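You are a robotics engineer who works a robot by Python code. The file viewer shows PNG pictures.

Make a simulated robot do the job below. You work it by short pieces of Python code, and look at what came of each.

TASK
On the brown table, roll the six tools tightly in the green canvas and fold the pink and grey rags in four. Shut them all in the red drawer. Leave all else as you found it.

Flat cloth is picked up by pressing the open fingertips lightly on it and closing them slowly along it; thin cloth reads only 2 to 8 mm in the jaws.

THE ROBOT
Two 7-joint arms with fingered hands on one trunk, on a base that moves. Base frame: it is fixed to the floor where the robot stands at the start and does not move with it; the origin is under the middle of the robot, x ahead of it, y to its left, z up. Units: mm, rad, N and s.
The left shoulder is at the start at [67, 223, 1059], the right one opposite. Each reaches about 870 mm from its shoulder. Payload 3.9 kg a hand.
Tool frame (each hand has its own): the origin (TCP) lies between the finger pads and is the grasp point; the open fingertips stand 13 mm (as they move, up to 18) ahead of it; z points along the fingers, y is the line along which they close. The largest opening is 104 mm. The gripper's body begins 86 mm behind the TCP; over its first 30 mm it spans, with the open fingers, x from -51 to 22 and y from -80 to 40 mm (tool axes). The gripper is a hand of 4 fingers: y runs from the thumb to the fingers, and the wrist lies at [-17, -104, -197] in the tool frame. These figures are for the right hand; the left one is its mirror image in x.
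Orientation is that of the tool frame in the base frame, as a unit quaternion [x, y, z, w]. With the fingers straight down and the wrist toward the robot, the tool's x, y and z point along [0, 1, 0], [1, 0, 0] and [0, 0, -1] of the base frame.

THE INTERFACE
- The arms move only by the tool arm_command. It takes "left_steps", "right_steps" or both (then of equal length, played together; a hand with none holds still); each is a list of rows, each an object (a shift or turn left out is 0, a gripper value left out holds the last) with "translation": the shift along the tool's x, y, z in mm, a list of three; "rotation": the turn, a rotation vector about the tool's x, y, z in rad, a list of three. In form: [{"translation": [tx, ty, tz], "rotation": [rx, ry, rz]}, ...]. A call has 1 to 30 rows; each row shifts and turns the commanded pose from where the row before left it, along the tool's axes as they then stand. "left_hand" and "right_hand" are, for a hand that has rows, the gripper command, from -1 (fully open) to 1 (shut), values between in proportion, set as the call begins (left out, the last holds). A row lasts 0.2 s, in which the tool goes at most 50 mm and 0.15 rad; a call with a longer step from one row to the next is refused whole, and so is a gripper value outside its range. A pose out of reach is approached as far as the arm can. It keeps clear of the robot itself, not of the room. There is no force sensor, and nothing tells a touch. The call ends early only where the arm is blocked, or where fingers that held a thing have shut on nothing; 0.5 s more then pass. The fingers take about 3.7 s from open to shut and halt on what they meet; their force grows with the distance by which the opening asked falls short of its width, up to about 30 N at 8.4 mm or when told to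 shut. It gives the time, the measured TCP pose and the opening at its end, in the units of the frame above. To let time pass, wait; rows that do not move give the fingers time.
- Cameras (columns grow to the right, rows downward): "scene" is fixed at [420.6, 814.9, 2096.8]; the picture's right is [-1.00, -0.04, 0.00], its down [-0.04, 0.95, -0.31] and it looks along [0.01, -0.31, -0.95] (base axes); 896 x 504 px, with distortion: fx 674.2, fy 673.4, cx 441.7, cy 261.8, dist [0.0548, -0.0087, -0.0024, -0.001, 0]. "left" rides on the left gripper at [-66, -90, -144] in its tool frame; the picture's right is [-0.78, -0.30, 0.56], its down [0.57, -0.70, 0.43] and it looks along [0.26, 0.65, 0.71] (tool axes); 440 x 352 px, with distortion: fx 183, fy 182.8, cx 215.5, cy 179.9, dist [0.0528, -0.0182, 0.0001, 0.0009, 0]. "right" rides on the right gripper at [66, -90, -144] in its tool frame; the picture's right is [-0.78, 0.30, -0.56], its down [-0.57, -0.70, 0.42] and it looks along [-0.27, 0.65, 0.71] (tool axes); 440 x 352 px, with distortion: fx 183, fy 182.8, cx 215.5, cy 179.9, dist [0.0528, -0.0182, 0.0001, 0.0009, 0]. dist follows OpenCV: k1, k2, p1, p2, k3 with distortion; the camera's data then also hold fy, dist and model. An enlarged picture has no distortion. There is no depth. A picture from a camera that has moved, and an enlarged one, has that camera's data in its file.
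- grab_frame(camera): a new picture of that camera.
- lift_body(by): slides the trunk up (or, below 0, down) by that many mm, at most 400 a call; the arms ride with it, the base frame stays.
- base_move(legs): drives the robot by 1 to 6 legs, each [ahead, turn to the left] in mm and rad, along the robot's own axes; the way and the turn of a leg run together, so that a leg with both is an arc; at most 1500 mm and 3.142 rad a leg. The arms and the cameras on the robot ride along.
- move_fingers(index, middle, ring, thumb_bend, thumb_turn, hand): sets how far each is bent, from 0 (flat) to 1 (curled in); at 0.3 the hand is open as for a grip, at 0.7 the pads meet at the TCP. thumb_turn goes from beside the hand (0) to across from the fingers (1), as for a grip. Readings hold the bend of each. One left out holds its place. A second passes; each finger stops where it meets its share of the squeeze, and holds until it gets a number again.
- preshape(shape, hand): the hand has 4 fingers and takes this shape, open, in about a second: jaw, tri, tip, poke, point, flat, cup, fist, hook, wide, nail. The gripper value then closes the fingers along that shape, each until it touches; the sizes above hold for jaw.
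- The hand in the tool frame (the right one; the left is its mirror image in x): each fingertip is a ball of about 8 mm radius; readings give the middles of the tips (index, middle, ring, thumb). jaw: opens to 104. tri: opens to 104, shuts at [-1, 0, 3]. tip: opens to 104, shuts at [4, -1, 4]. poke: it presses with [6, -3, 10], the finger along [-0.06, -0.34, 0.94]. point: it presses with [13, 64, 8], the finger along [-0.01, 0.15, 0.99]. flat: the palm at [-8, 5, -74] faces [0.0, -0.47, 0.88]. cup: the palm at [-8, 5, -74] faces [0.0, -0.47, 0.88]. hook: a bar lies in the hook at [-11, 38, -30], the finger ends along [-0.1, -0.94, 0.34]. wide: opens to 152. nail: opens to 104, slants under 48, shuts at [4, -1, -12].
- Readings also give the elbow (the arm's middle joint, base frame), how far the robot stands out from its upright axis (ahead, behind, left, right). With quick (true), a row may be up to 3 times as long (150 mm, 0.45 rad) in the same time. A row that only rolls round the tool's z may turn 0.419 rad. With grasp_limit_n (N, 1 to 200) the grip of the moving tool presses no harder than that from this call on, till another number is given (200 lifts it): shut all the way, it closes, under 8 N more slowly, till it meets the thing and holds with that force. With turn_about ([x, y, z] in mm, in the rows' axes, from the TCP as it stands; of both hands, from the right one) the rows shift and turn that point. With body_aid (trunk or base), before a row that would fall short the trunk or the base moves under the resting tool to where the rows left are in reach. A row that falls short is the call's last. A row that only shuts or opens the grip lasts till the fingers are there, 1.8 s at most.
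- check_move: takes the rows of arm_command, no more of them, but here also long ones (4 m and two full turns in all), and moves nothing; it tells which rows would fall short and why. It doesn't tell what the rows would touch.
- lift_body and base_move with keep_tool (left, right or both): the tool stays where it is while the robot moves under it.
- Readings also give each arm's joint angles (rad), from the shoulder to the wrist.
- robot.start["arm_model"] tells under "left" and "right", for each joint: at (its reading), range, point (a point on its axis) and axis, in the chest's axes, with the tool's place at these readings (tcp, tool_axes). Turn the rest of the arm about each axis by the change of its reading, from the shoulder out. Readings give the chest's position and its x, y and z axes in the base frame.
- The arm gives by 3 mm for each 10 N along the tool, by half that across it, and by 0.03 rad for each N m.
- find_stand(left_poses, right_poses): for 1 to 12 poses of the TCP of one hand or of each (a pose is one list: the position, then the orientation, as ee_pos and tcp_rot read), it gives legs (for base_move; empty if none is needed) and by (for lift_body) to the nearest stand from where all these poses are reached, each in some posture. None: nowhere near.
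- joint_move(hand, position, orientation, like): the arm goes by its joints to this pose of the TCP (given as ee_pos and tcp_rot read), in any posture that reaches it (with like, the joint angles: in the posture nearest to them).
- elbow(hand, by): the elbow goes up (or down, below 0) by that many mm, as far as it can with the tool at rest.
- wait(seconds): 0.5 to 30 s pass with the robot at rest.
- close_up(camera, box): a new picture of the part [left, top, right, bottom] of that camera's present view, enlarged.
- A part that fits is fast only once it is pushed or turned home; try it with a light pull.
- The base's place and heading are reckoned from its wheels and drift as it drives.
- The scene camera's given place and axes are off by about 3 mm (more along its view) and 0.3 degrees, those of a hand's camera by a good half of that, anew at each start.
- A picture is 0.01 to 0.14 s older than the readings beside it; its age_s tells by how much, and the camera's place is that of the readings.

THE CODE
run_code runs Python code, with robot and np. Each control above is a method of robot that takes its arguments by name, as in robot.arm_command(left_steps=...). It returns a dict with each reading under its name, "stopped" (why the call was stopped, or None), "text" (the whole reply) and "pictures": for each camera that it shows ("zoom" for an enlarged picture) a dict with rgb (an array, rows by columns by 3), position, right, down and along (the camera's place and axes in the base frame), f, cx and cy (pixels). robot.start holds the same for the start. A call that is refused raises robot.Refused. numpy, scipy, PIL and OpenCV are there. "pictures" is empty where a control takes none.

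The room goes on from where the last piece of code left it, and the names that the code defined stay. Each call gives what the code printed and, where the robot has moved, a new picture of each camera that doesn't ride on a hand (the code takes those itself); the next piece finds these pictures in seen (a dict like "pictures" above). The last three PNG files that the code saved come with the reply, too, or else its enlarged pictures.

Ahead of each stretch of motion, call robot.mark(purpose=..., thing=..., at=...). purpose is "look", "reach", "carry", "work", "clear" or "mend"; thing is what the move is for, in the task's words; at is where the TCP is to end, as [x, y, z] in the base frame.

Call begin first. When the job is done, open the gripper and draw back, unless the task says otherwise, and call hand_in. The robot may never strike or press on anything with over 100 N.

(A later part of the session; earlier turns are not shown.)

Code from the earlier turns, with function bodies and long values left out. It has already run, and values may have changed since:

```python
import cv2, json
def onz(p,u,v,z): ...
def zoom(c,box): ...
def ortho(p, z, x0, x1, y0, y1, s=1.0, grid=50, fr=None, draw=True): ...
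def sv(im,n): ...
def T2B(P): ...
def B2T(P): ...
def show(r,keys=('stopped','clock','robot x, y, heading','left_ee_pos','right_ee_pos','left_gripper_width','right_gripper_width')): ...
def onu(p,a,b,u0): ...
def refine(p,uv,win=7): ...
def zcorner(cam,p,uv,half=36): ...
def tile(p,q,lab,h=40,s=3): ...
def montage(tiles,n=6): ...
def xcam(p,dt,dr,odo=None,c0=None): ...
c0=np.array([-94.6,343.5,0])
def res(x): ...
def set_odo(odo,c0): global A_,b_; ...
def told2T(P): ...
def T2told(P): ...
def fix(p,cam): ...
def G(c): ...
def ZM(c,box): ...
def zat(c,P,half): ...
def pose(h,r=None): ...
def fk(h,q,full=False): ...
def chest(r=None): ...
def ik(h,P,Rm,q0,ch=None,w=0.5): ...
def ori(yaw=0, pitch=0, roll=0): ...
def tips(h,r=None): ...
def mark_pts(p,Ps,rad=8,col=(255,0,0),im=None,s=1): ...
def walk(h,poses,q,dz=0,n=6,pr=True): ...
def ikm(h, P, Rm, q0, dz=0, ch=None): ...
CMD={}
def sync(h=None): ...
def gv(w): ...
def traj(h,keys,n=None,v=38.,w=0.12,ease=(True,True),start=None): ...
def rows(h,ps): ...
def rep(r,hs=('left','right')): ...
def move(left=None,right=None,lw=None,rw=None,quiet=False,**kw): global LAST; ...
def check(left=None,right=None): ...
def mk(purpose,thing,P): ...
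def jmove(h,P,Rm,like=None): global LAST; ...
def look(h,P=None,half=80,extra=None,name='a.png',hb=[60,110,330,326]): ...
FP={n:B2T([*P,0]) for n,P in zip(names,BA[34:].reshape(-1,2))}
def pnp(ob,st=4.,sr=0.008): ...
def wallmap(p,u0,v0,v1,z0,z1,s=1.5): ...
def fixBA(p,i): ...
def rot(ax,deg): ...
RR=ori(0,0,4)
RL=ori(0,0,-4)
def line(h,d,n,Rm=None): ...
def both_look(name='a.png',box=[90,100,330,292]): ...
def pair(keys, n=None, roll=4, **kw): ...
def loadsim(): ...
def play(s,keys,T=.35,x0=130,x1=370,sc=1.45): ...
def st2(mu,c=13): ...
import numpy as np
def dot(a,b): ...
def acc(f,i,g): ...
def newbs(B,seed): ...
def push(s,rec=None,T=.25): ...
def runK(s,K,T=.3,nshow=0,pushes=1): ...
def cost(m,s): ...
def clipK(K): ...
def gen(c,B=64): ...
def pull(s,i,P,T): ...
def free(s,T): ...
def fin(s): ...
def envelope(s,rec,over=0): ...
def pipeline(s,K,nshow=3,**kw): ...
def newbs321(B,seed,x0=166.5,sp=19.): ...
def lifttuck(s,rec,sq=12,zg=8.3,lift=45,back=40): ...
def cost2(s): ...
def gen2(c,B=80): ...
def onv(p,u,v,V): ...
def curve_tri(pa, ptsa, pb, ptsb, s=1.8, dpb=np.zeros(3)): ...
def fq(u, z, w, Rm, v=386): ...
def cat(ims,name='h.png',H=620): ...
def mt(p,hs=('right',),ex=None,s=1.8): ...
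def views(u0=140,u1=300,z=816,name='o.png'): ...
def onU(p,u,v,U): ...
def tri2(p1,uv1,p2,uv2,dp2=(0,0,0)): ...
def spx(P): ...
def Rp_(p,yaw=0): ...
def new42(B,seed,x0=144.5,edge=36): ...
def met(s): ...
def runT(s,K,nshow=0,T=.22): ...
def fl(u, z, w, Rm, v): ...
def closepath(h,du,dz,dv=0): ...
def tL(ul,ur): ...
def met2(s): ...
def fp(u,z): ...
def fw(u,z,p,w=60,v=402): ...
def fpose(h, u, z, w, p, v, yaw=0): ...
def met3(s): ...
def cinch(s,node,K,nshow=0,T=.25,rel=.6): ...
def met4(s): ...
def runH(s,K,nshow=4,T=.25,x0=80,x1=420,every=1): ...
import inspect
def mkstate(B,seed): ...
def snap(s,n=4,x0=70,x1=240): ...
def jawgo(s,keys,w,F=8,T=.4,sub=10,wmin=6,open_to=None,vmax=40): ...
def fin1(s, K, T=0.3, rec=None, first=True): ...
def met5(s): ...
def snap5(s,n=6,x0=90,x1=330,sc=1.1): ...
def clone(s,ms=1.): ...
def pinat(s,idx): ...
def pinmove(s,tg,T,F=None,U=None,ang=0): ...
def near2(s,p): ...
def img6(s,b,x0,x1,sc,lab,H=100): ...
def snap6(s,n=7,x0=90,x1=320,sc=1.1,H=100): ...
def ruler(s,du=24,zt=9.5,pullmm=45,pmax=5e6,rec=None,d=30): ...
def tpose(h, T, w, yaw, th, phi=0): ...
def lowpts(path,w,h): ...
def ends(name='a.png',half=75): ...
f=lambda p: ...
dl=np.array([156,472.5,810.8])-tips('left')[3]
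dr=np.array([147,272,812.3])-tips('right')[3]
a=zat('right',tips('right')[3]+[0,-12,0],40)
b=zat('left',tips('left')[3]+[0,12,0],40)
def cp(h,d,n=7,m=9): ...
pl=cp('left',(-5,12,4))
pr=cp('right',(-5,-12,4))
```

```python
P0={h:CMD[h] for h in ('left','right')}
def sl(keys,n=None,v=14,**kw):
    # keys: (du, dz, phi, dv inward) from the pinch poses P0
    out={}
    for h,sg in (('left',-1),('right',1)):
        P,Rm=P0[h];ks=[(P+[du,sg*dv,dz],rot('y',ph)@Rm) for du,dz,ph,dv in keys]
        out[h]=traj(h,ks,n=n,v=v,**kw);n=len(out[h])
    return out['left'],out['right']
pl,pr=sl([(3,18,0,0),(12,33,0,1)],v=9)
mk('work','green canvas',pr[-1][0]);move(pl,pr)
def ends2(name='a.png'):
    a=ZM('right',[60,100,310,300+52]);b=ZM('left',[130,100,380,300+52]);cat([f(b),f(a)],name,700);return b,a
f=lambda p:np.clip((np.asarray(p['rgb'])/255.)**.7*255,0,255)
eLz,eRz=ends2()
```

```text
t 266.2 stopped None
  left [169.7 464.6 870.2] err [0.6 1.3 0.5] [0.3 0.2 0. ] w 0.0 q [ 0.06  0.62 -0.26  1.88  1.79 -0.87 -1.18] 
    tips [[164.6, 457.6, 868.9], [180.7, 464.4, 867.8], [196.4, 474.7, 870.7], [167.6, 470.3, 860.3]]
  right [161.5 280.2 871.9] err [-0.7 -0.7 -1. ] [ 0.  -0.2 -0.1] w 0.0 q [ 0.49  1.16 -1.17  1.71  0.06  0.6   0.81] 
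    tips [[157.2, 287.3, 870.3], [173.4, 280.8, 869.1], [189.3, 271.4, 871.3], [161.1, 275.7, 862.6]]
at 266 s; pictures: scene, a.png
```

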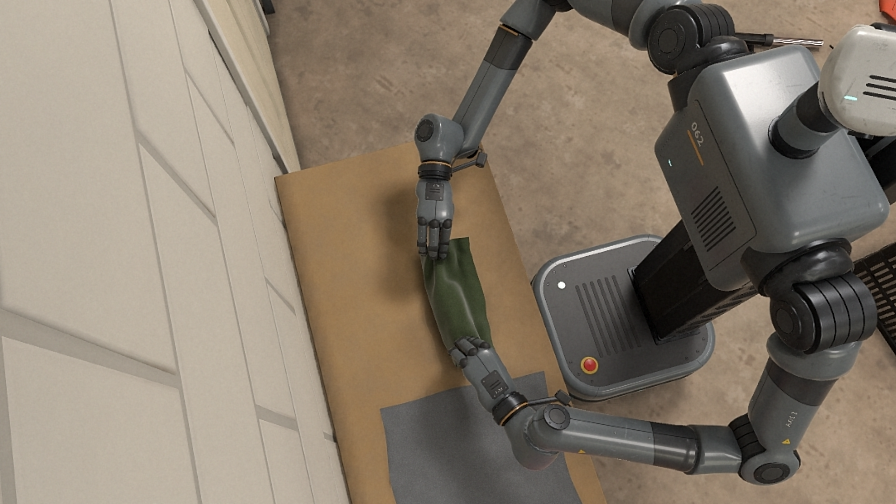

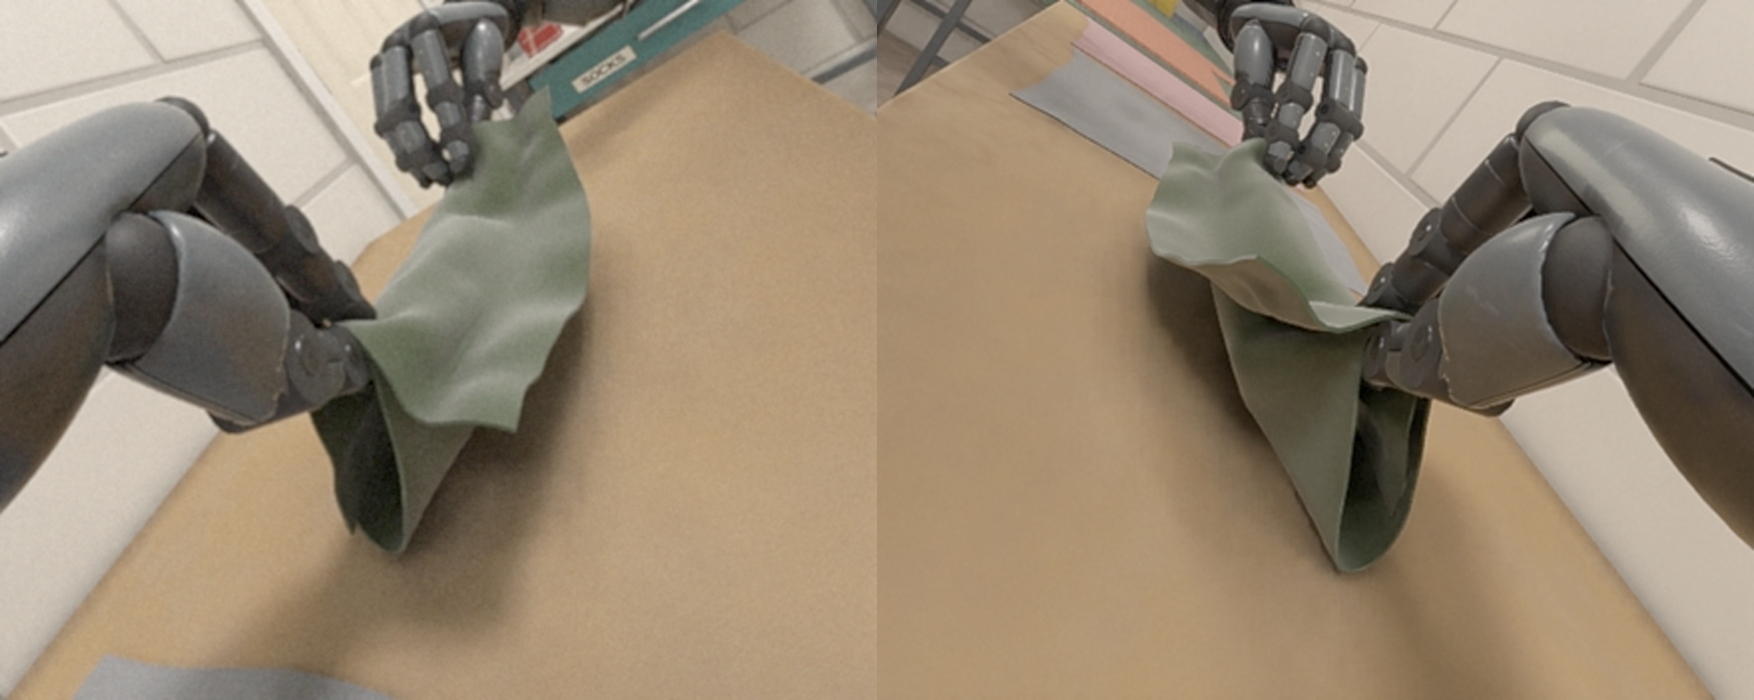

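```python
zs=ZM('scene',[395,228,515,390]);sv(zs['rgb'],'b.png')
a=zat('right',tips('right')[3]+[0,-5,-22],50);b=zat('left',tips('left')[3]+[0,5,-22],50)
f2=lambda p:np.clip((np.asarray(p['rgb'])/255.)**.55*255,0,255)
cat([f2(b),f2(a)],'a.png',700)
print(onv(eLz,400*351/700,553*351/700,484),onv(eRz,(1345-878)*351/700,572*351/700,256))
```

```text
[196.414 484.    791.796] [194.37  256.    791.499]
at 267 s; pictures: b.png, a.png
```

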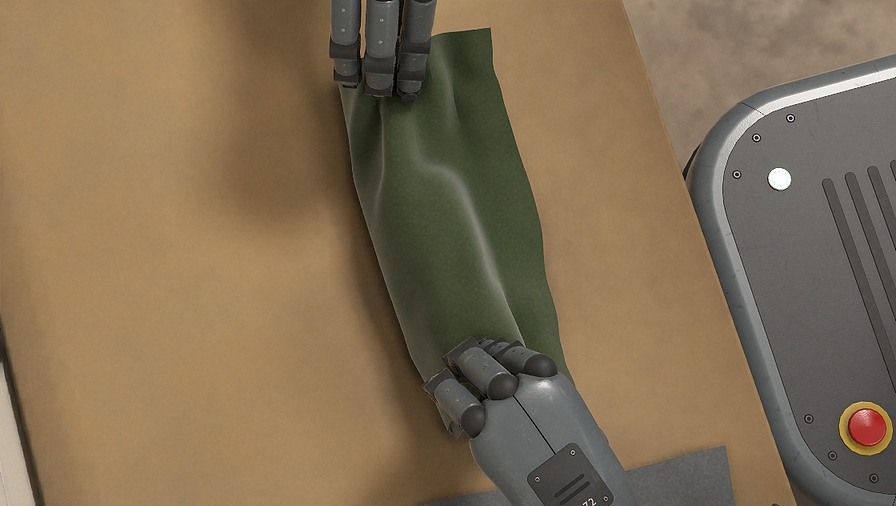

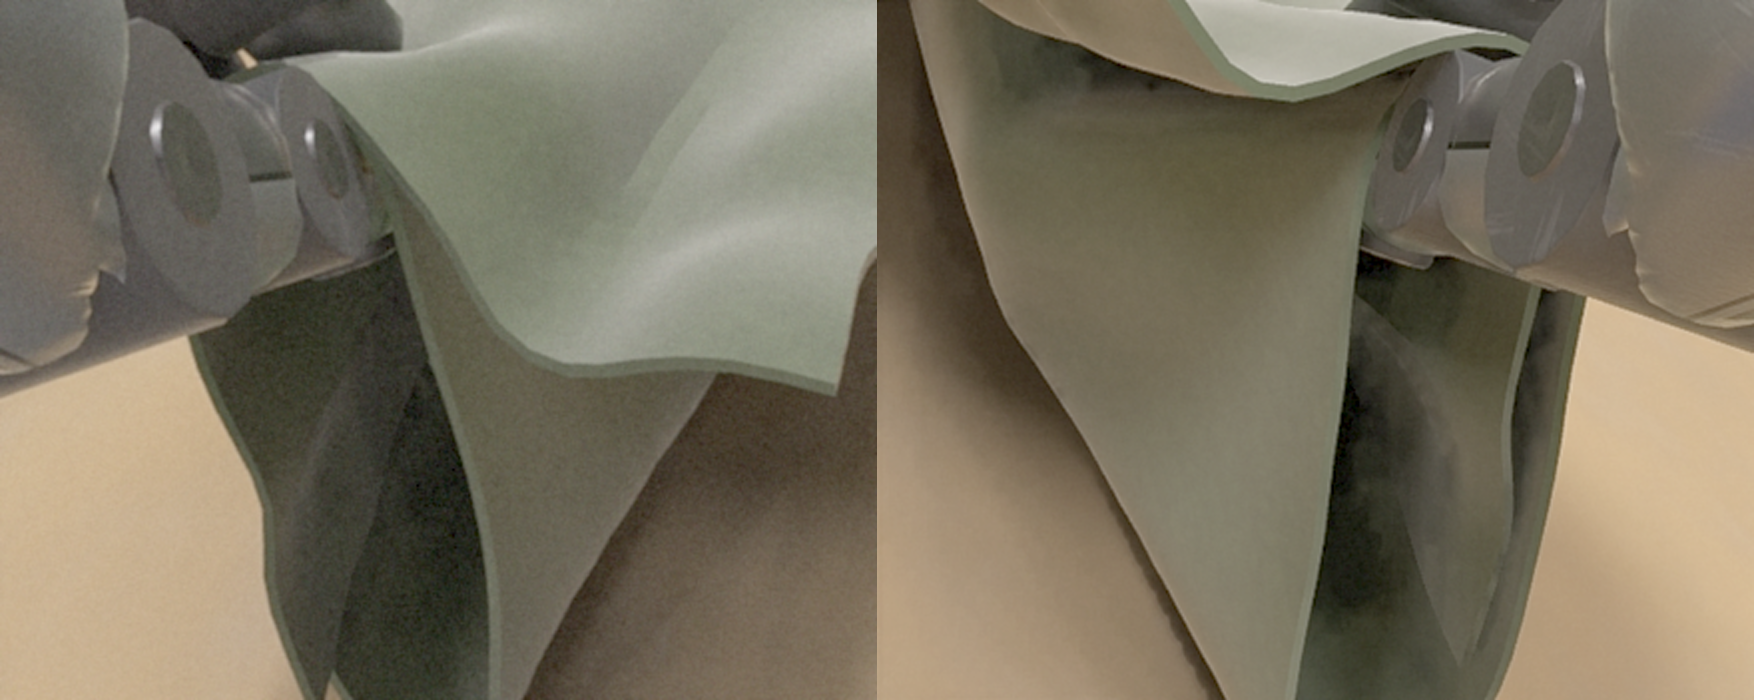

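```python
pl,pr=sl([(28,40,0,1),(54,37,3,1),(80,24,8,1)],v=13)
check(pl,pr)
mk('work','green canvas',pr[-1][0]);move(pl,pr)
eLz,eRz=ends2()
zs=ZM('scene',[370,235,490,397]);sv(zs['rgb'],'b.png')
```

```text
every row is in reach
left fingertips at the last pose, as now bent (base frame): [[426.0, 601.0, 861.0], [439.0, 612.0, 857.0], [450.0, 628.0, 857.0], [423.0, 613.0, 852.0]]
right fingertips at the last pose, as now bent (base frame): [[475.0, 438.0, 864.0], [493.0, 437.0, 860.0], [511.0, 433.0, 859.0], [482.0, 428.0, 854.0]]
t 268.5 stopped None
  left [237.7 463.5 860.9] err [0.6 0.2 0.2] [ 0.1  0.2 -0.1] w 0.0 q [ 0.32  0.56 -0.3   1.56  1.81 -0.96 -1.1 ] 
    tips [[232.4, 456.6, 860.3], [248.3, 463.3, 856.9], [264.2, 473.6, 857.6], [234.2, 469.2, 851.4]]
  right [229.6 279.7 863.6] err [-0.5 -1.2 -0.3] [ 0.1 -0.2  0.1] w 0.0 q [ 0.74  1.   -1.33  1.37  0.06  0.73  1.04] 
    tips [[225.1, 286.8, 862.6], [241.1, 280.4, 859.1], [257.1, 271.0, 859.1], [228.1, 275.2, 854.5]]
at 269 s; pictures: scene, a.png, b.png
```

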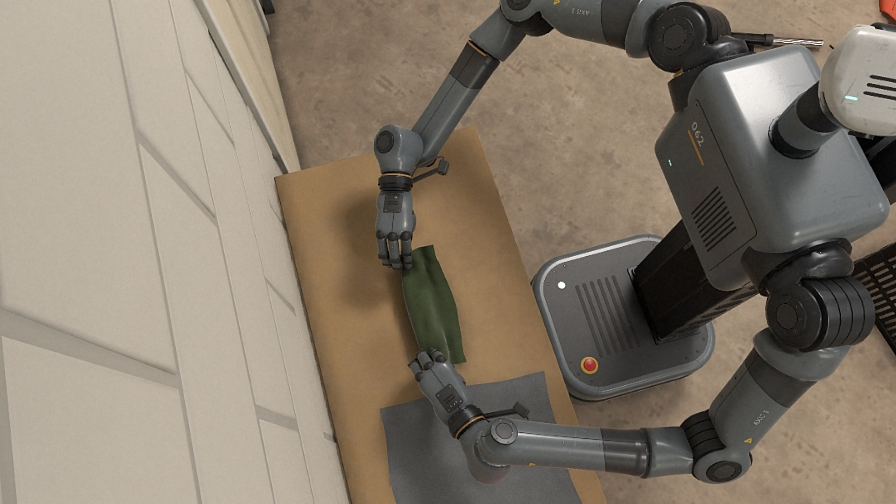

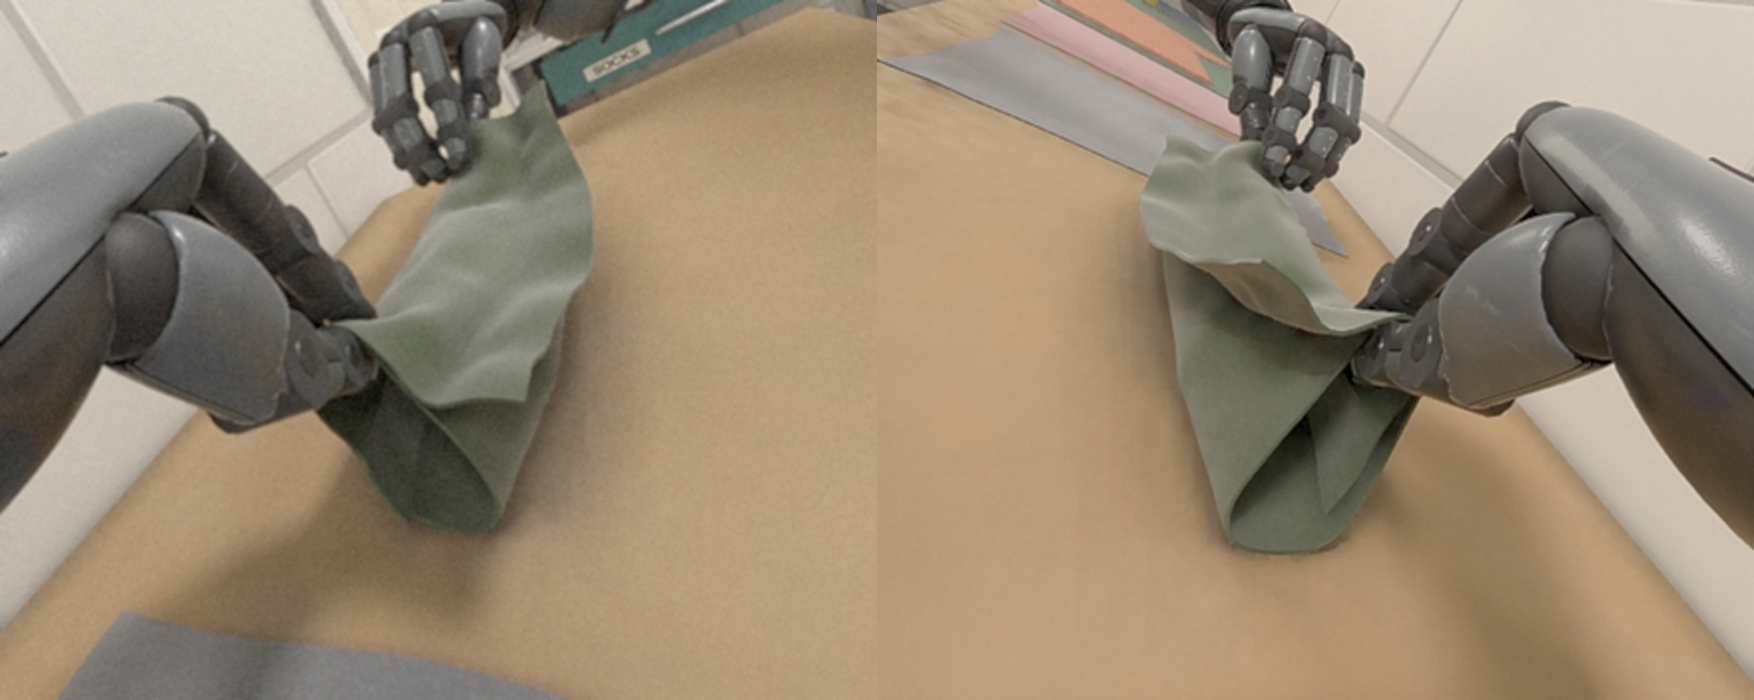

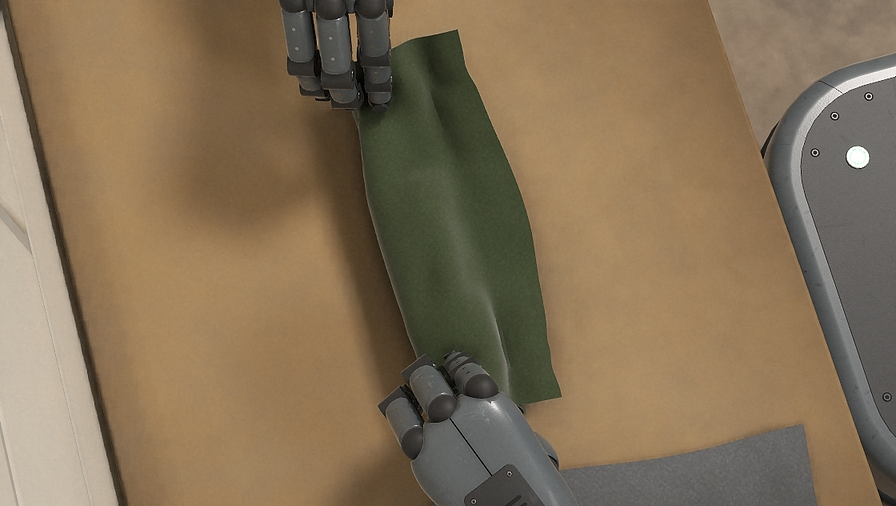

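```python
pl,pr=sl([(98,10,14,0),(111,-6,20,0)],v=10)
mk('work','green canvas',pr[-1][0]);move(pl,pr)
eLz,eRz=ends2()
zs=ZM('scene',[360,238,480,400]);sv(zs['rgb'],'b.png')
```

```text
t 270.3 stopped None
  left [268.1 464.6 831. ] err [-0.   0.3  0.3] [-0.1 -0.1 -0.3] w 0.0 q [ 0.5   0.49 -0.33  1.23  1.83 -1.07 -1.04] 
    tips [[262.8, 457.6, 831.5], [277.6, 464.2, 825.0], [293.5, 474.5, 822.3], [263.8, 470.2, 822.0]]
  right [260.5 279.7 833.8] err [-0.6 -0.2 -0.1] [ 0.3 -0.4  0.2] w 0.0 q [ 0.88  0.82 -1.49  1.02  0.09  0.89  1.27] 
    tips [[255.9, 286.8, 833.8], [270.8, 280.4, 827.1], [286.5, 271.1, 823.8], [257.1, 275.2, 825.2]]
at 271 s; pictures: scene, a.png, b.png
```

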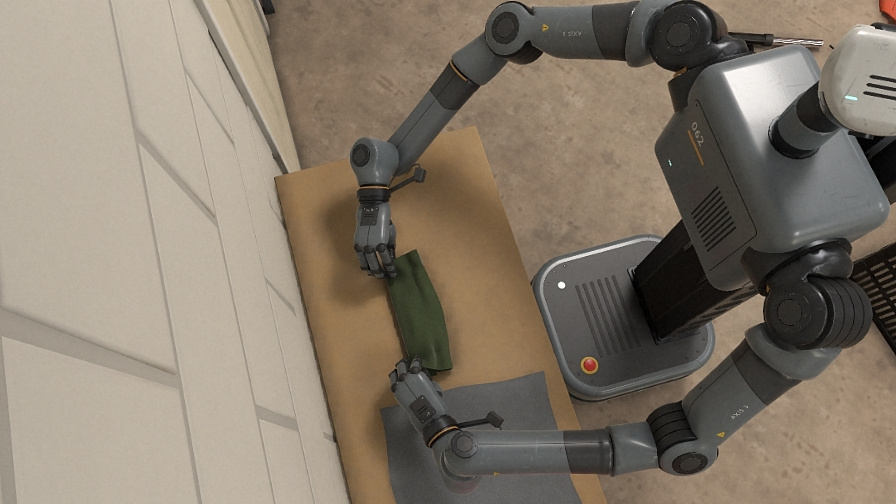

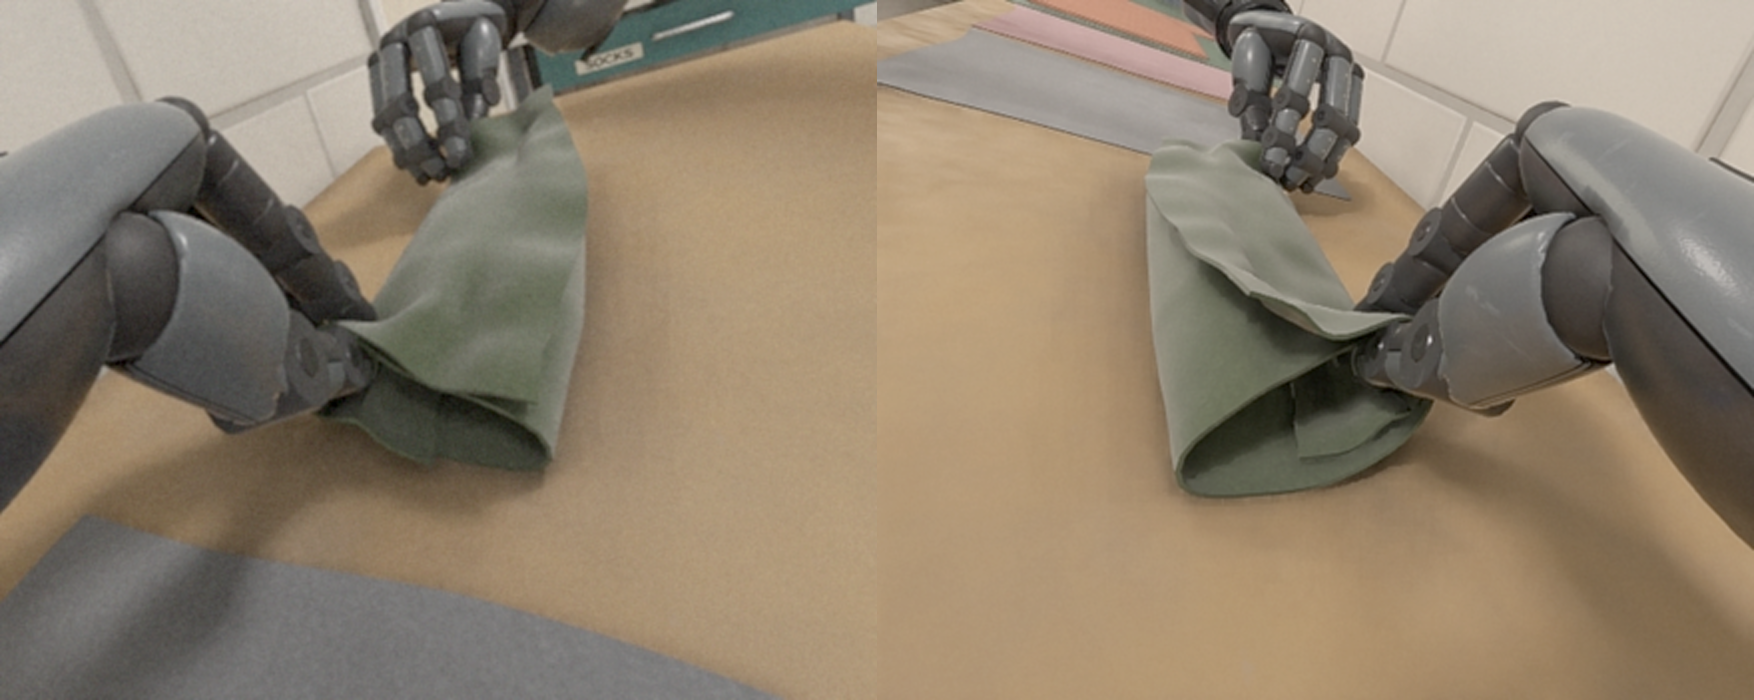

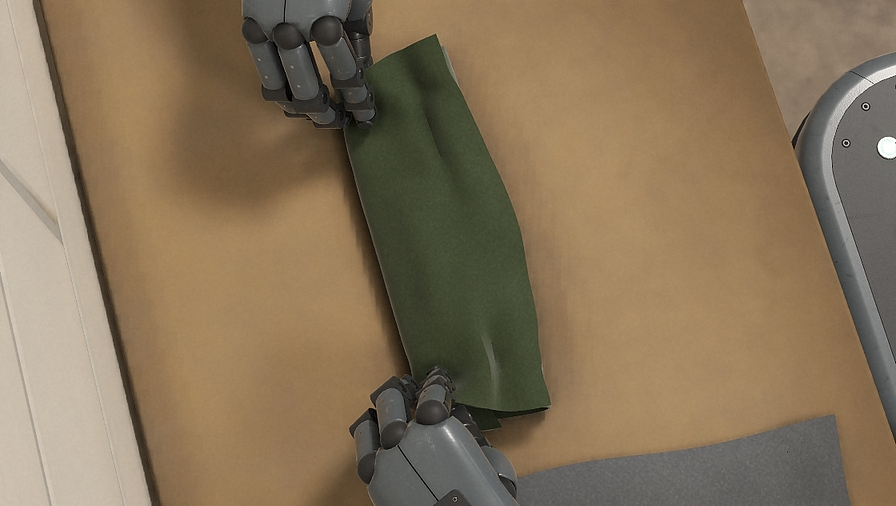

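```python
pS=G('scene')
for px,z in [((636,270),245),((657,338),245),((690,215),700),((545,280),245)]: print(px,onz(pS,*px,z).round())
sv(ZM('scene',[520,130,896,420])['rgb'],'a.png')
sv(ortho(ZM('scene',[340,225,500,400]),830,140,320,220,520,3,grid=20),'b.png')
def chs(u,v,hd,z): return (np.array([u,v,z]),rot('z',hd))
POS={'gF':[('right',(335,548,812),ori(0,0,4)),('left',(345,755,812),ori(0,0,-4))],
 'pF':[('right',(340,835,812),ori(15,0,4)),('left',(340,1045,812),ori(0,0,-4))],
 'pN':[('right',(50,835,825),ori(15,0,4)),('left',(50,1045,825),ori(0,0,-4))],
 'p2':[('right',(62,1045,815),ori(80,0,4)),('left',(180,1045,815),ori(-80,0,-4))],
 'g2':[('right',(62,560,815),ori(80,0,4)),('left',(180,555,815),ori(-80,0,-4))],
 'roll':[('right',(215,280,835),ori(70,-42,0)),('left',(215,465,835),ori(-70,-42,0))],
 'drw':[('right',(-100,430,660),ori(70,-25,0)),('left',(-100,615,660),ori(-70,-25,0))]}
q0={'right':np.array([.6,.6,-1.1,1.8,.2,-1.,1.]),'left':np.array([.3,.8,-.5,1.8,1.3,-1.1,-.5])}
for st in [(-345,620,10,1150),(-345,680,5,1150),(-345,700,0,1130),(-345,660,8,1100)]:
    print(st)
    for k,L in POS.items():
        o=[]
        for h,P,Rm in L:
            q,e,el=ikm(h,P,Rm,q0[h],ch=chs(*st));o.append(f'{e:.0f} {q.round(1)} el{el.round()}')
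        print('  ',k,' | '.join(o))
```

```text
(636, 270) [-423.  286.  245.]
(657, 338) [-406.  487.  245.]
(690, 215) [-411.  296.  700.]
(545, 280) [-164.  242.  245.]
(-345, 620, 10, 1150)
   gF 0 [ 0.8  0.9 -1.1  1.7  0.6 -1.1  1.3] el[  -5.  261. 1044.] | 0 [ 1.   0.5 -1.1  1.3  0.7 -1.   1. ] el[ -61.  963. 1032.]
   pF 0 [ 1.2  0.2 -1.3  0.9  0.7 -0.9  1.2] el[  42.  499. 1062.] | 0 [ 0.9  0.8 -0.8  1.1  1.1 -0.9  0.2] el[-114. 1043. 1041.]
   pN 0 [ 1.2  0.4 -1.6  2.   0.5 -1.5  1.9] el[  52.  444. 1060.] | 0 [-0.3  1.1  0.   2.2  0.9 -1.   0.4] el[-406. 1093. 1015.]
   p2 0 [ 1.4 -0.2 -1.5  1.   1.3 -0.7  0.3] el[  -4.  603. 1091.] | 0 [ 0.9  1.  -0.8  1.1  1.9 -1.5 -1.4] el[-148. 1087. 1076.]
   g2 0 [ 0.1  1.  -0.5  2.4  1.2 -1.1 -0.3] el[-155.  185.  989.] | 0 [ 1.1  0.4 -1.2  1.5  1.4 -1.  -0.4] el[ -42.  925. 1041.]
   roll 0 [ 0.2  1.4 -0.9  1.2  0.1  1.3  0.9] el[-135.  148. 1083.] | 0 [ 0.8  0.2 -1.   1.4  1.6 -0.4 -0.9] el[-99. 904. 953.]
   drw 0 [-0.3  1.5 -1.2  2.1  0.7  0.5 -0.3] el[-214.  125. 1112.] | 0 [ 0.1  0.8 -1.4  1.8 -0.9  0.1  1.2] el[-308. 1053.  940.]
(-345, 680, 5, 1150)
   gF 0 [ 0.8  0.9 -1.   1.7  0.6 -1.   1.2] el[ -37.  294. 1043.] | 0 [ 1.   0.5 -1.1  1.3  0.6 -1.   1.1] el[ -35. 1001. 1030.]
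   pF 0 [ 1.2  0.2 -1.3  1.1  0.7 -0.9  1.1] el[  30.  507. 1055.] | 0 [ 0.8  0.9 -0.8  1.3  1.  -0.8  0.5] el[-112. 1117. 1044.]
   pN 0 [ 1.   0.4 -1.5  2.1  0.3 -1.5  1.8] el[  16.  434. 1024.] | 0 [-0.4  0.8  0.1  2.4  0.6 -1.1  0.4] el[-399. 1106.  963.]
   p2 0 [ 1.4 -0.  -1.5  1.2  1.2 -0.7  0.4] el[  11.  598. 1082.] | 0 [ 0.7  1.1 -0.7  1.4  1.9 -1.4 -1.2] el[-156. 1155. 1068.]
   g2 0 [ 0.1  1.1 -0.4  2.3  1.4 -1.1 -0.5] el[-186.  214. 1018.] | 0 [ 1.1  0.3 -1.2  1.5  1.4 -0.9 -0.3] el[ -14.  948. 1043.]
   roll 87 [-1.1  2.5 -0.1  1.6  1.1  1.2  0.4] el[ -99.  263. 1272.] | 0 [ 0.9  0.3 -1.2  1.4  1.4 -0.2 -0.5] el[-51. 942. 980.]
   drw 0 [-0.2  1.6 -1.3  2.   0.4  0.7 -0. ] el[-246.  175. 1119.] | 0 [ 0.1  0.7 -1.4  1.9 -0.5 -0.1  0.7] el[-279. 1081.  917.]
(-345, 700, 0, 1130)
   gF 0 [ 0.9  0.9 -1.1  1.6  0.7 -1.   1.1] el[ -49.  307. 1034.] | 0 [ 1.   0.6 -1.1  1.5  0.6 -1.1  1.2] el[ -13. 1027. 1025.]
   pF 0 [ 1.3  0.2 -1.3  1.   0.8 -0.9  1.1] el[  18.  516. 1053.] | 0 [ 0.7  1.1 -0.8  1.5  1.  -0.8  0.6] el[-106. 1150. 1046.]
   pN 0 [ 1.2  0.4 -1.6  2.1  0.4 -1.5  1.8] el[  10.  433. 1036.] | 0 [-0.5  0.6  0.2  2.5  0.6 -1.3  0.3] el[-388. 1083.  914.]
   p2 0 [ 1.4 -0.1 -1.5  1.3  1.3 -0.7  0.3] el[   3.  598. 1079.] | 0 [ 0.5  1.2 -0.5  1.6  1.9 -1.3 -1.1] el[-157. 1181. 1056.]
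   g2 0 [ 0.3  1.2 -0.5  2.3  1.5 -1.1 -0.5] el[-194.  222. 1014.] | 0 [ 1.1  0.4 -1.2  1.6  1.3 -0.9 -0.2] el[   8.  963. 1028.]
   roll 0 [ 0.7  1.1 -1.3  0.6  0.1  1.6  1. ] el[-118.  243. 1042.] | 0 [ 0.8  0.3 -1.2  1.5  0.9 -0.1 -0.1] el[-38. 956. 952.]
   drw 0 [-0.1  1.6 -1.2  1.9  0.3  0.7  0.2] el[-283.  187. 1107.] | 0 [ 0.1  0.7 -1.4  1.9 -0.6 -0.2  0.9] el[-254. 1097.  899.]
(-345, 660, 8, 1100)
   gF 0 [ 0.9  1.1 -1.1  1.8  0.7 -1.1  1.2] el[ -16.  269. 1037.] | 0 [ 1.1  0.5 -1.2  1.4  0.7 -1.1  1.1] el[ -37. 1001. 1017.]
   pF 0 [ 1.3  0.3 -1.3  1.2  0.8 -1.   1.2] el[  51.  488. 1031.] | 0 [ 0.9  0.9 -0.9  1.3  1.1 -0.9  0.4] el[-115. 1106. 1022.]
   pN 0 [ 1.4  0.5 -1.6  2.2  0.6 -1.5  2. ] el[  62.  448. 1071.] | 0 [-0.4  1.1  0.1  2.4  0.9 -1.1  0.5] el[-398. 1139.  978.]
   p2 0 [ 1.5  0.  -1.4  1.3  1.3 -0.8  0.4] el[  27.  592. 1063.] | 0 [ 0.8  1.1 -0.7  1.4  2.  -1.4 -1.2] el[-159. 1142. 1046.]
   g2 0 [ 0.1  1.2 -0.3  2.4  1.4 -1.1 -0.3] el[-165.  194.  985.] | 0 [ 1.2  0.4 -1.2  1.5  1.5 -1.  -0.2] el[ -18.  947. 1021.]
   roll 51 [-1.1  2.4 -0.1  1.6  1.1  1.3  0.5] el[ -89.  244. 1219.] | 0 [ 1.   0.3 -1.2  1.5  1.3 -0.2 -0.3] el[-50. 948. 955.]
   drw 0 [-0.2  1.7 -1.2  2.2  0.6  0.7 -0.2] el[-215.  161. 1124.] | 0 [ 0.3  0.9 -1.6  2.  -0.6 -0.2  1. ] el[-248. 1098.  903.]
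at 275 s; pictures: a.png, b.png
```

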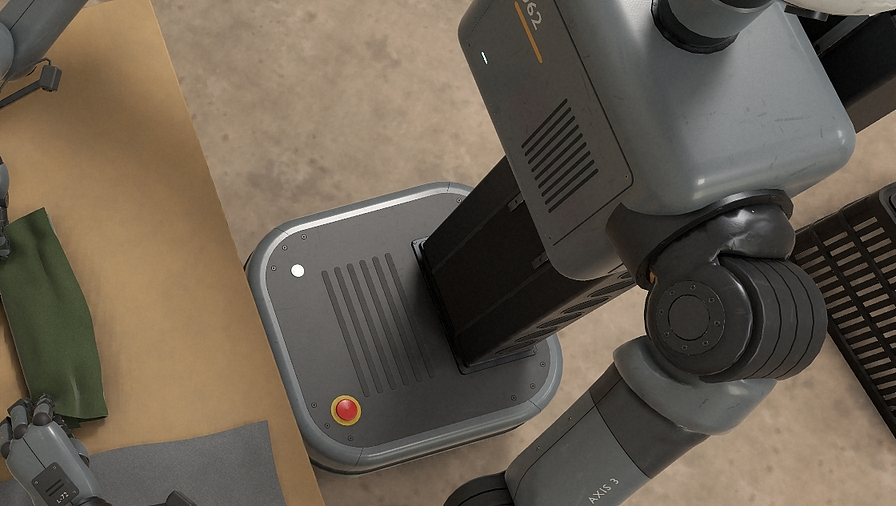

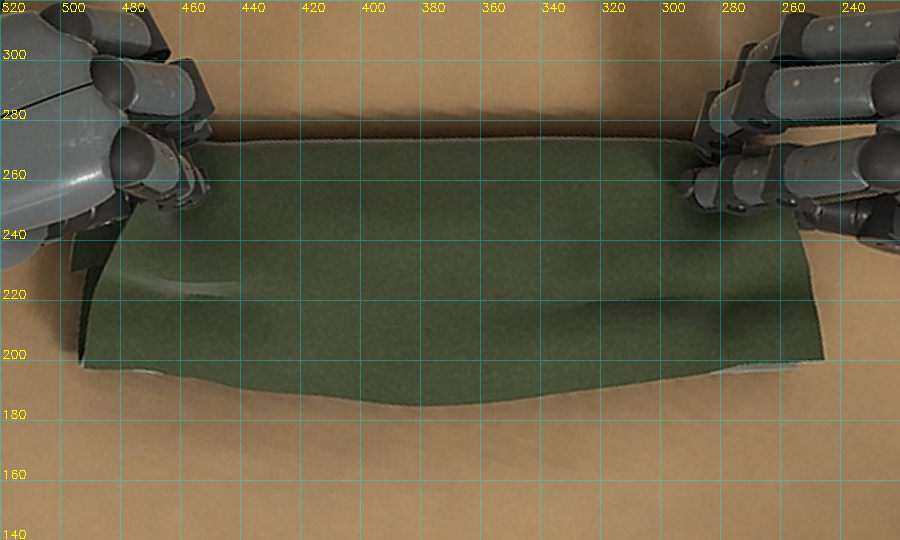

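```python
out={}
for h,sg in (('left',1),('right',-1)):
    P,Rm=CMD[h];y=Rm[:,1]
    a=[(P+y*13*min(1,(i+1)/5)+[0,0,-1.5*min(1,(i+1)/5)],Rm) for i in range(5)]
    P1=a[-1][0]
    fin_=((130,520 if h=='left' else 262,950),RL if h=='left' else RR)
    b=traj(h,[(P1+[-6,sg*30,1],Rm),(P1+[-14,sg*52,14],Rm),((215,(525 if h=='left' else 222),905),ori(-sg*45,-22,0)),fin_],n=17,v=30,start=a[-1])
    out[h]=a+b
print(lowpts(out['right'],28,'right')[:,3].round()[::2].tolist(),lowpts(out['left'],28,'left')[:,0].round()[::2].tolist())
check(out['left'],out['right'])
```

```text
[[168.0, 151.0, 919.0], [170.0, 154.0, 922.0], [172.0, 158.0, 924.0], [165.0, 123.0, 926.0], [134.0, 112.0, 964.0], [101.0, 138.0, 988.0], [70.0, 173.0, 1006.0], [44.0, 215.0, 1030.0], [33.0, 255.0, 1055.0], [33.0, 290.0, 1078.0], [38.0, 314.0, 1095.0]] [[259.0, 477.0, 818.0], [261.0, 473.0, 821.0], [264.0, 469.0, 823.0], [256.0, 505.0, 825.0], [235.0, 532.0, 858.0], [219.0, 538.0, 878.0], [200.0, 539.0, 896.0], [173.0, 536.0, 915.0], [148.0, 532.0, 929.0], [127.0, 526.0, 940.0], [111.0, 521.0, 947.0]]
every row is in reach
left fingertips at the last pose, as now bent (base frame): [[314.0, 621.0, 947.0], [307.0, 638.0, 945.0], [299.0, 654.0, 949.0], [298.0, 624.0, 948.0]]
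right fingertips at the last pose, as now bent (base frame): [[395.0, 388.0, 946.0], [400.0, 371.0, 944.0], [404.0, 353.0, 946.0], [385.0, 377.0, 945.0]]
at 278 s; pictures: scene
```

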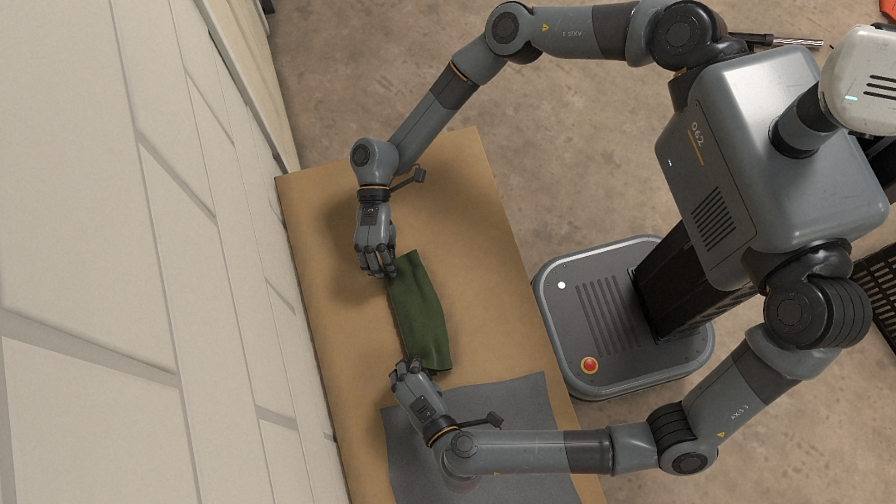

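```python
mk('clear','green canvas',out['right'][-1][0])
move(out['left'][:9],out['right'][:9],lw=30,rw=30)
eLz,eRz=ends2()
zs=ZM('scene',[340,225,500,400]);sv(ortho(zs,830,140,320,220,520,3,grid=20),'b.png')
```

```text
t 280.8 stopped None
  left [245.5 518.2 872.2] err [-0.3  0.9  1.6] [ 0.1  0.1 -0.3] w 31.7 q [ 0.35  0.7  -0.3   1.57  1.79 -0.99 -0.86] 
    tips [[249.6, 495.7, 882.5], [266.9, 504.4, 878.8], [284.1, 514.5, 875.3], [233.8, 532.7, 857.5]]
  right [238.9 226.8 873.7] err [-1.6 -1.5  0.6] [ 0.1 -0.2 -0. ] w 31.7 q [ 0.84  1.11 -1.42  1.36  0.04  0.73  1.29] 
    tips [[242.6, 248.6, 884.1], [261.1, 239.8, 880.0], [276.8, 229.2, 877.3], [227.4, 211.8, 859.0]]
at 281 s; pictures: scene, a.png, b.png
```

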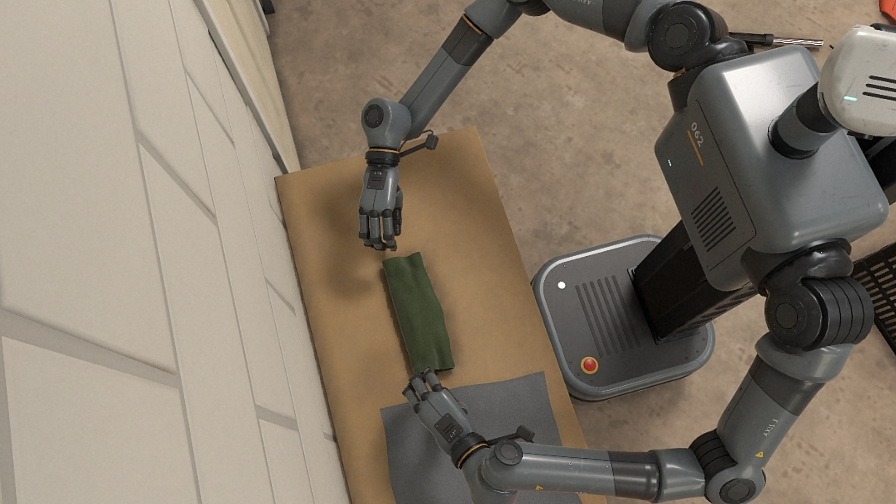

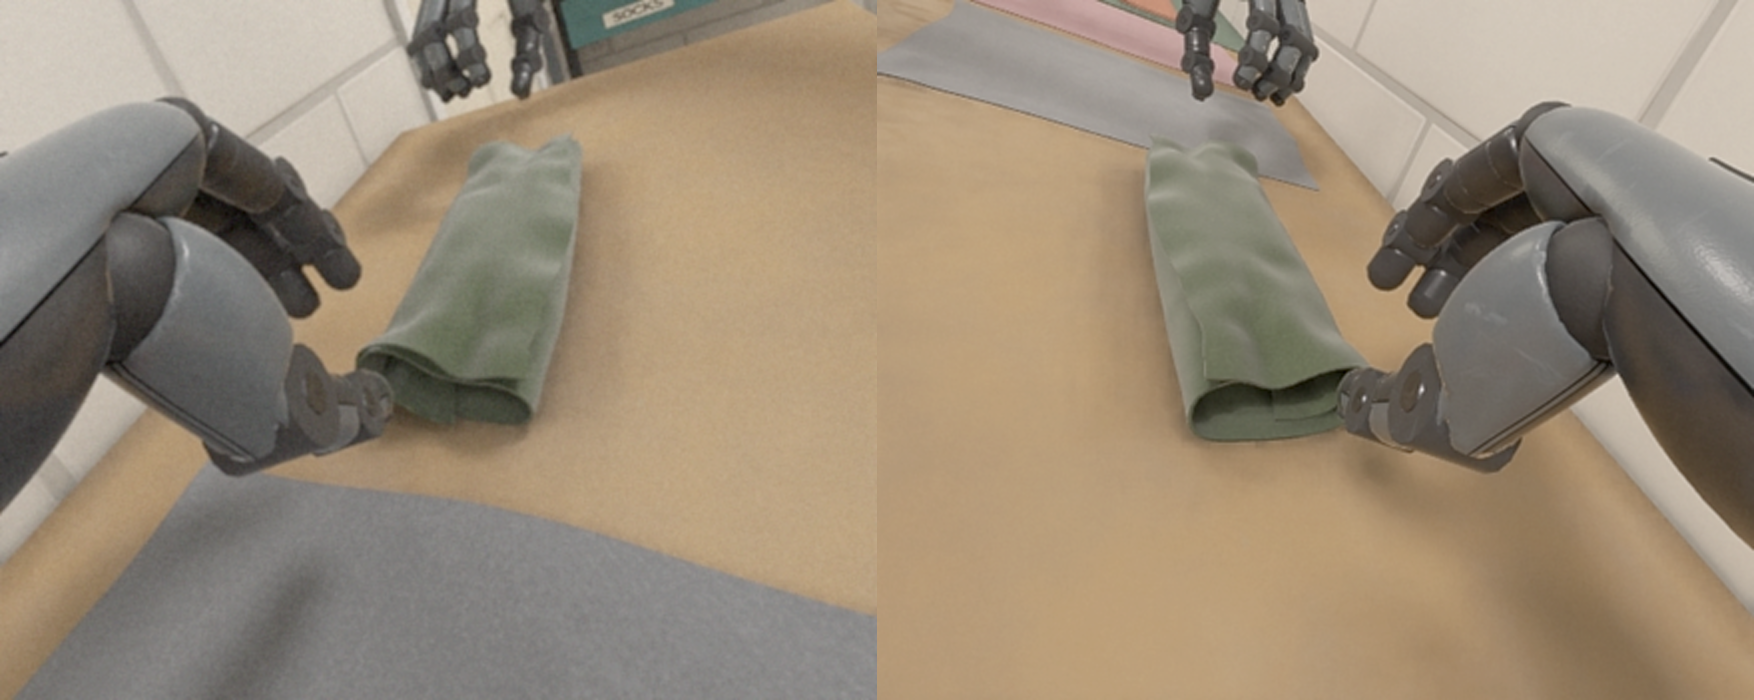

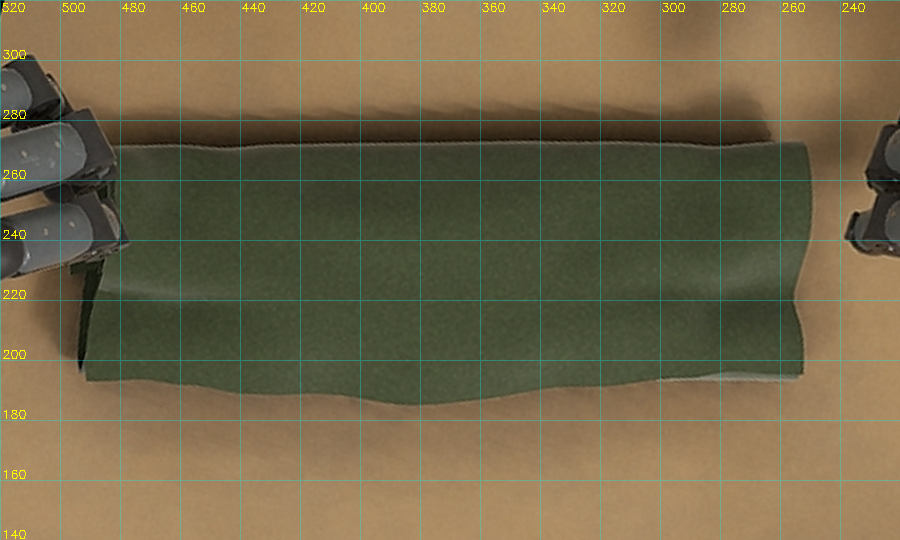

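```python
move(out['left'][9:],out['right'][9:],lw=33,rw=33)
S_A=G('scene');L_A=G('left');R_A=G('right');print(chest())
sv(np.hstack([L_A['rgb'],R_A['rgb']]),'a.png')
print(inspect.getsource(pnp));print(FP);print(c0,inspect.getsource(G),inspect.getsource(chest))
```

```text
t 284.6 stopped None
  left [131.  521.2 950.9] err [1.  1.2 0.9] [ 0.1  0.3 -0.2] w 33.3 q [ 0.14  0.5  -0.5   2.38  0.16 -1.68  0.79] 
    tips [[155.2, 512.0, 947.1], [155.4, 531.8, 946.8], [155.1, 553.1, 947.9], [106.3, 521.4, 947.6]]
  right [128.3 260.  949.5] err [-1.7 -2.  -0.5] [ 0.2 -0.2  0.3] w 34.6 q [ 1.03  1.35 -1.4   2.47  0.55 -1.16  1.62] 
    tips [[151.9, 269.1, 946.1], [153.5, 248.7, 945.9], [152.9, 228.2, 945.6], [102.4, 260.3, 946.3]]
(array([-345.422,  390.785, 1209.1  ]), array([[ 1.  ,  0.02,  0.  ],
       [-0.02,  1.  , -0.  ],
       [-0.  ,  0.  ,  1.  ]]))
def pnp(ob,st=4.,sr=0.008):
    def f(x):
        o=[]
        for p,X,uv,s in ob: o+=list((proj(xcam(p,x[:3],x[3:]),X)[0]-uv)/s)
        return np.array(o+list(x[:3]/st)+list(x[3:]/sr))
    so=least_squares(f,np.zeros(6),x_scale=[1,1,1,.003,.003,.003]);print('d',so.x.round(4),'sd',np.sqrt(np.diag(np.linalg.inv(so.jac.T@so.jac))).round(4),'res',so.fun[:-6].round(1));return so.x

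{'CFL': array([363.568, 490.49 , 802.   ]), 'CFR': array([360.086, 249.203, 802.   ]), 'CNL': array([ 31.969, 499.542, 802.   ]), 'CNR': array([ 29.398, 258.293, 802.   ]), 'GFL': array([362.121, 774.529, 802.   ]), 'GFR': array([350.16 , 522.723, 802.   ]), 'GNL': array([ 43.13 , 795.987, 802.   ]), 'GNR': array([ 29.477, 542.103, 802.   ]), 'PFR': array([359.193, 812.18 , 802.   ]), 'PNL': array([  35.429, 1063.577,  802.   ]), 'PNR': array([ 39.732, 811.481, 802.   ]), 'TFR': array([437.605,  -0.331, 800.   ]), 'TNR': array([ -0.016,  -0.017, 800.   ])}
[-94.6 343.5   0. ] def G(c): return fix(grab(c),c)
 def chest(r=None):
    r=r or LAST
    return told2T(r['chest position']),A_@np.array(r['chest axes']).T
at 285 s; pictures: scene, a.png
```

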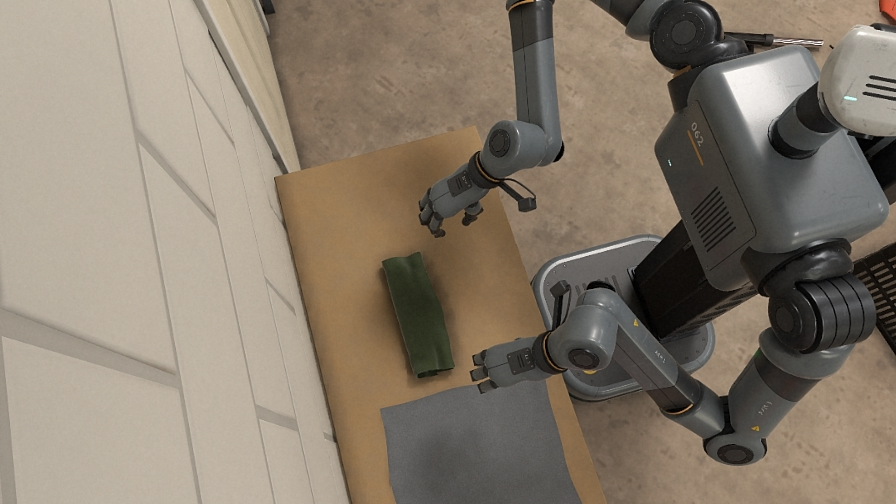

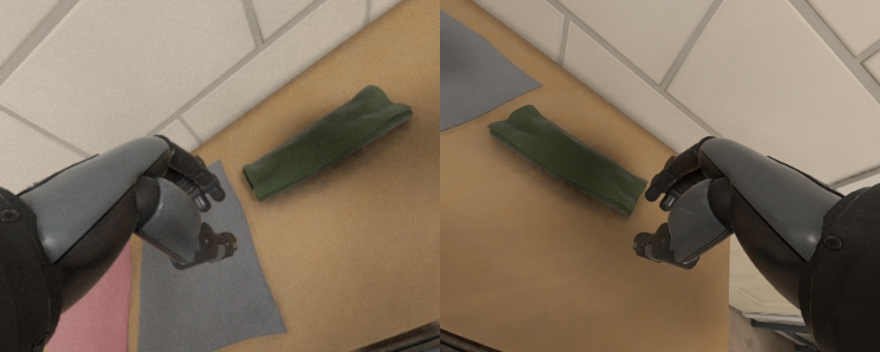

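```python
robot.mark(purpose='reach',thing='grey rag',at=[round(float(a),1) for a in T2told((145,590,950))])
r=robot.base_move(legs=[[0,1.476],[234,0],[0,-1.288]]);LAST=r;sync();print(r['stopped'],r['text'][-420:]);print(chest())
S_C=G('scene');L_C=G('left');R_C=G('right')
sv(cv2.resize(np.hstack([L_C['rgb'],R_C['rgb']]).astype(np.uint8),None,fx=2,fy=2,interpolation=cv2.INTER_CUBIC),'a.png')
```

```text
None 25.2, 2.8], [-32.2, 24.5, 1.6], [0.1, -25.9, 3.1]]
right_joint angles: [1.025, 1.349, -1.391, 2.466, 0.546, -1.168, 1.618]
right_elbow: [270.9, 275.9, 1209.1]
trunk travel left (down, up): [-662.0, 278.0]
robot x, y, heading: [-166.9, 572.6, 0.503]
stands out: [540.0, 240.0, 420.0, 540.0]
chest position: [-162.6, 573.0, 1209.1]
chest axes: [[0.8744, 0.4853, -0.0001], [-0.4853, 0.8744, 0.0003], [0.0002, -0.0002, 1.0]]
(array([-330.959,  628.53 , 1209.1  ]), array([[ 0.987, -0.164,  0.   ],
       [ 0.164,  0.987, -0.   ],
       [-0.   ,  0.   ,  1.   ]]))
at 294 s; pictures: scene, a.png
```

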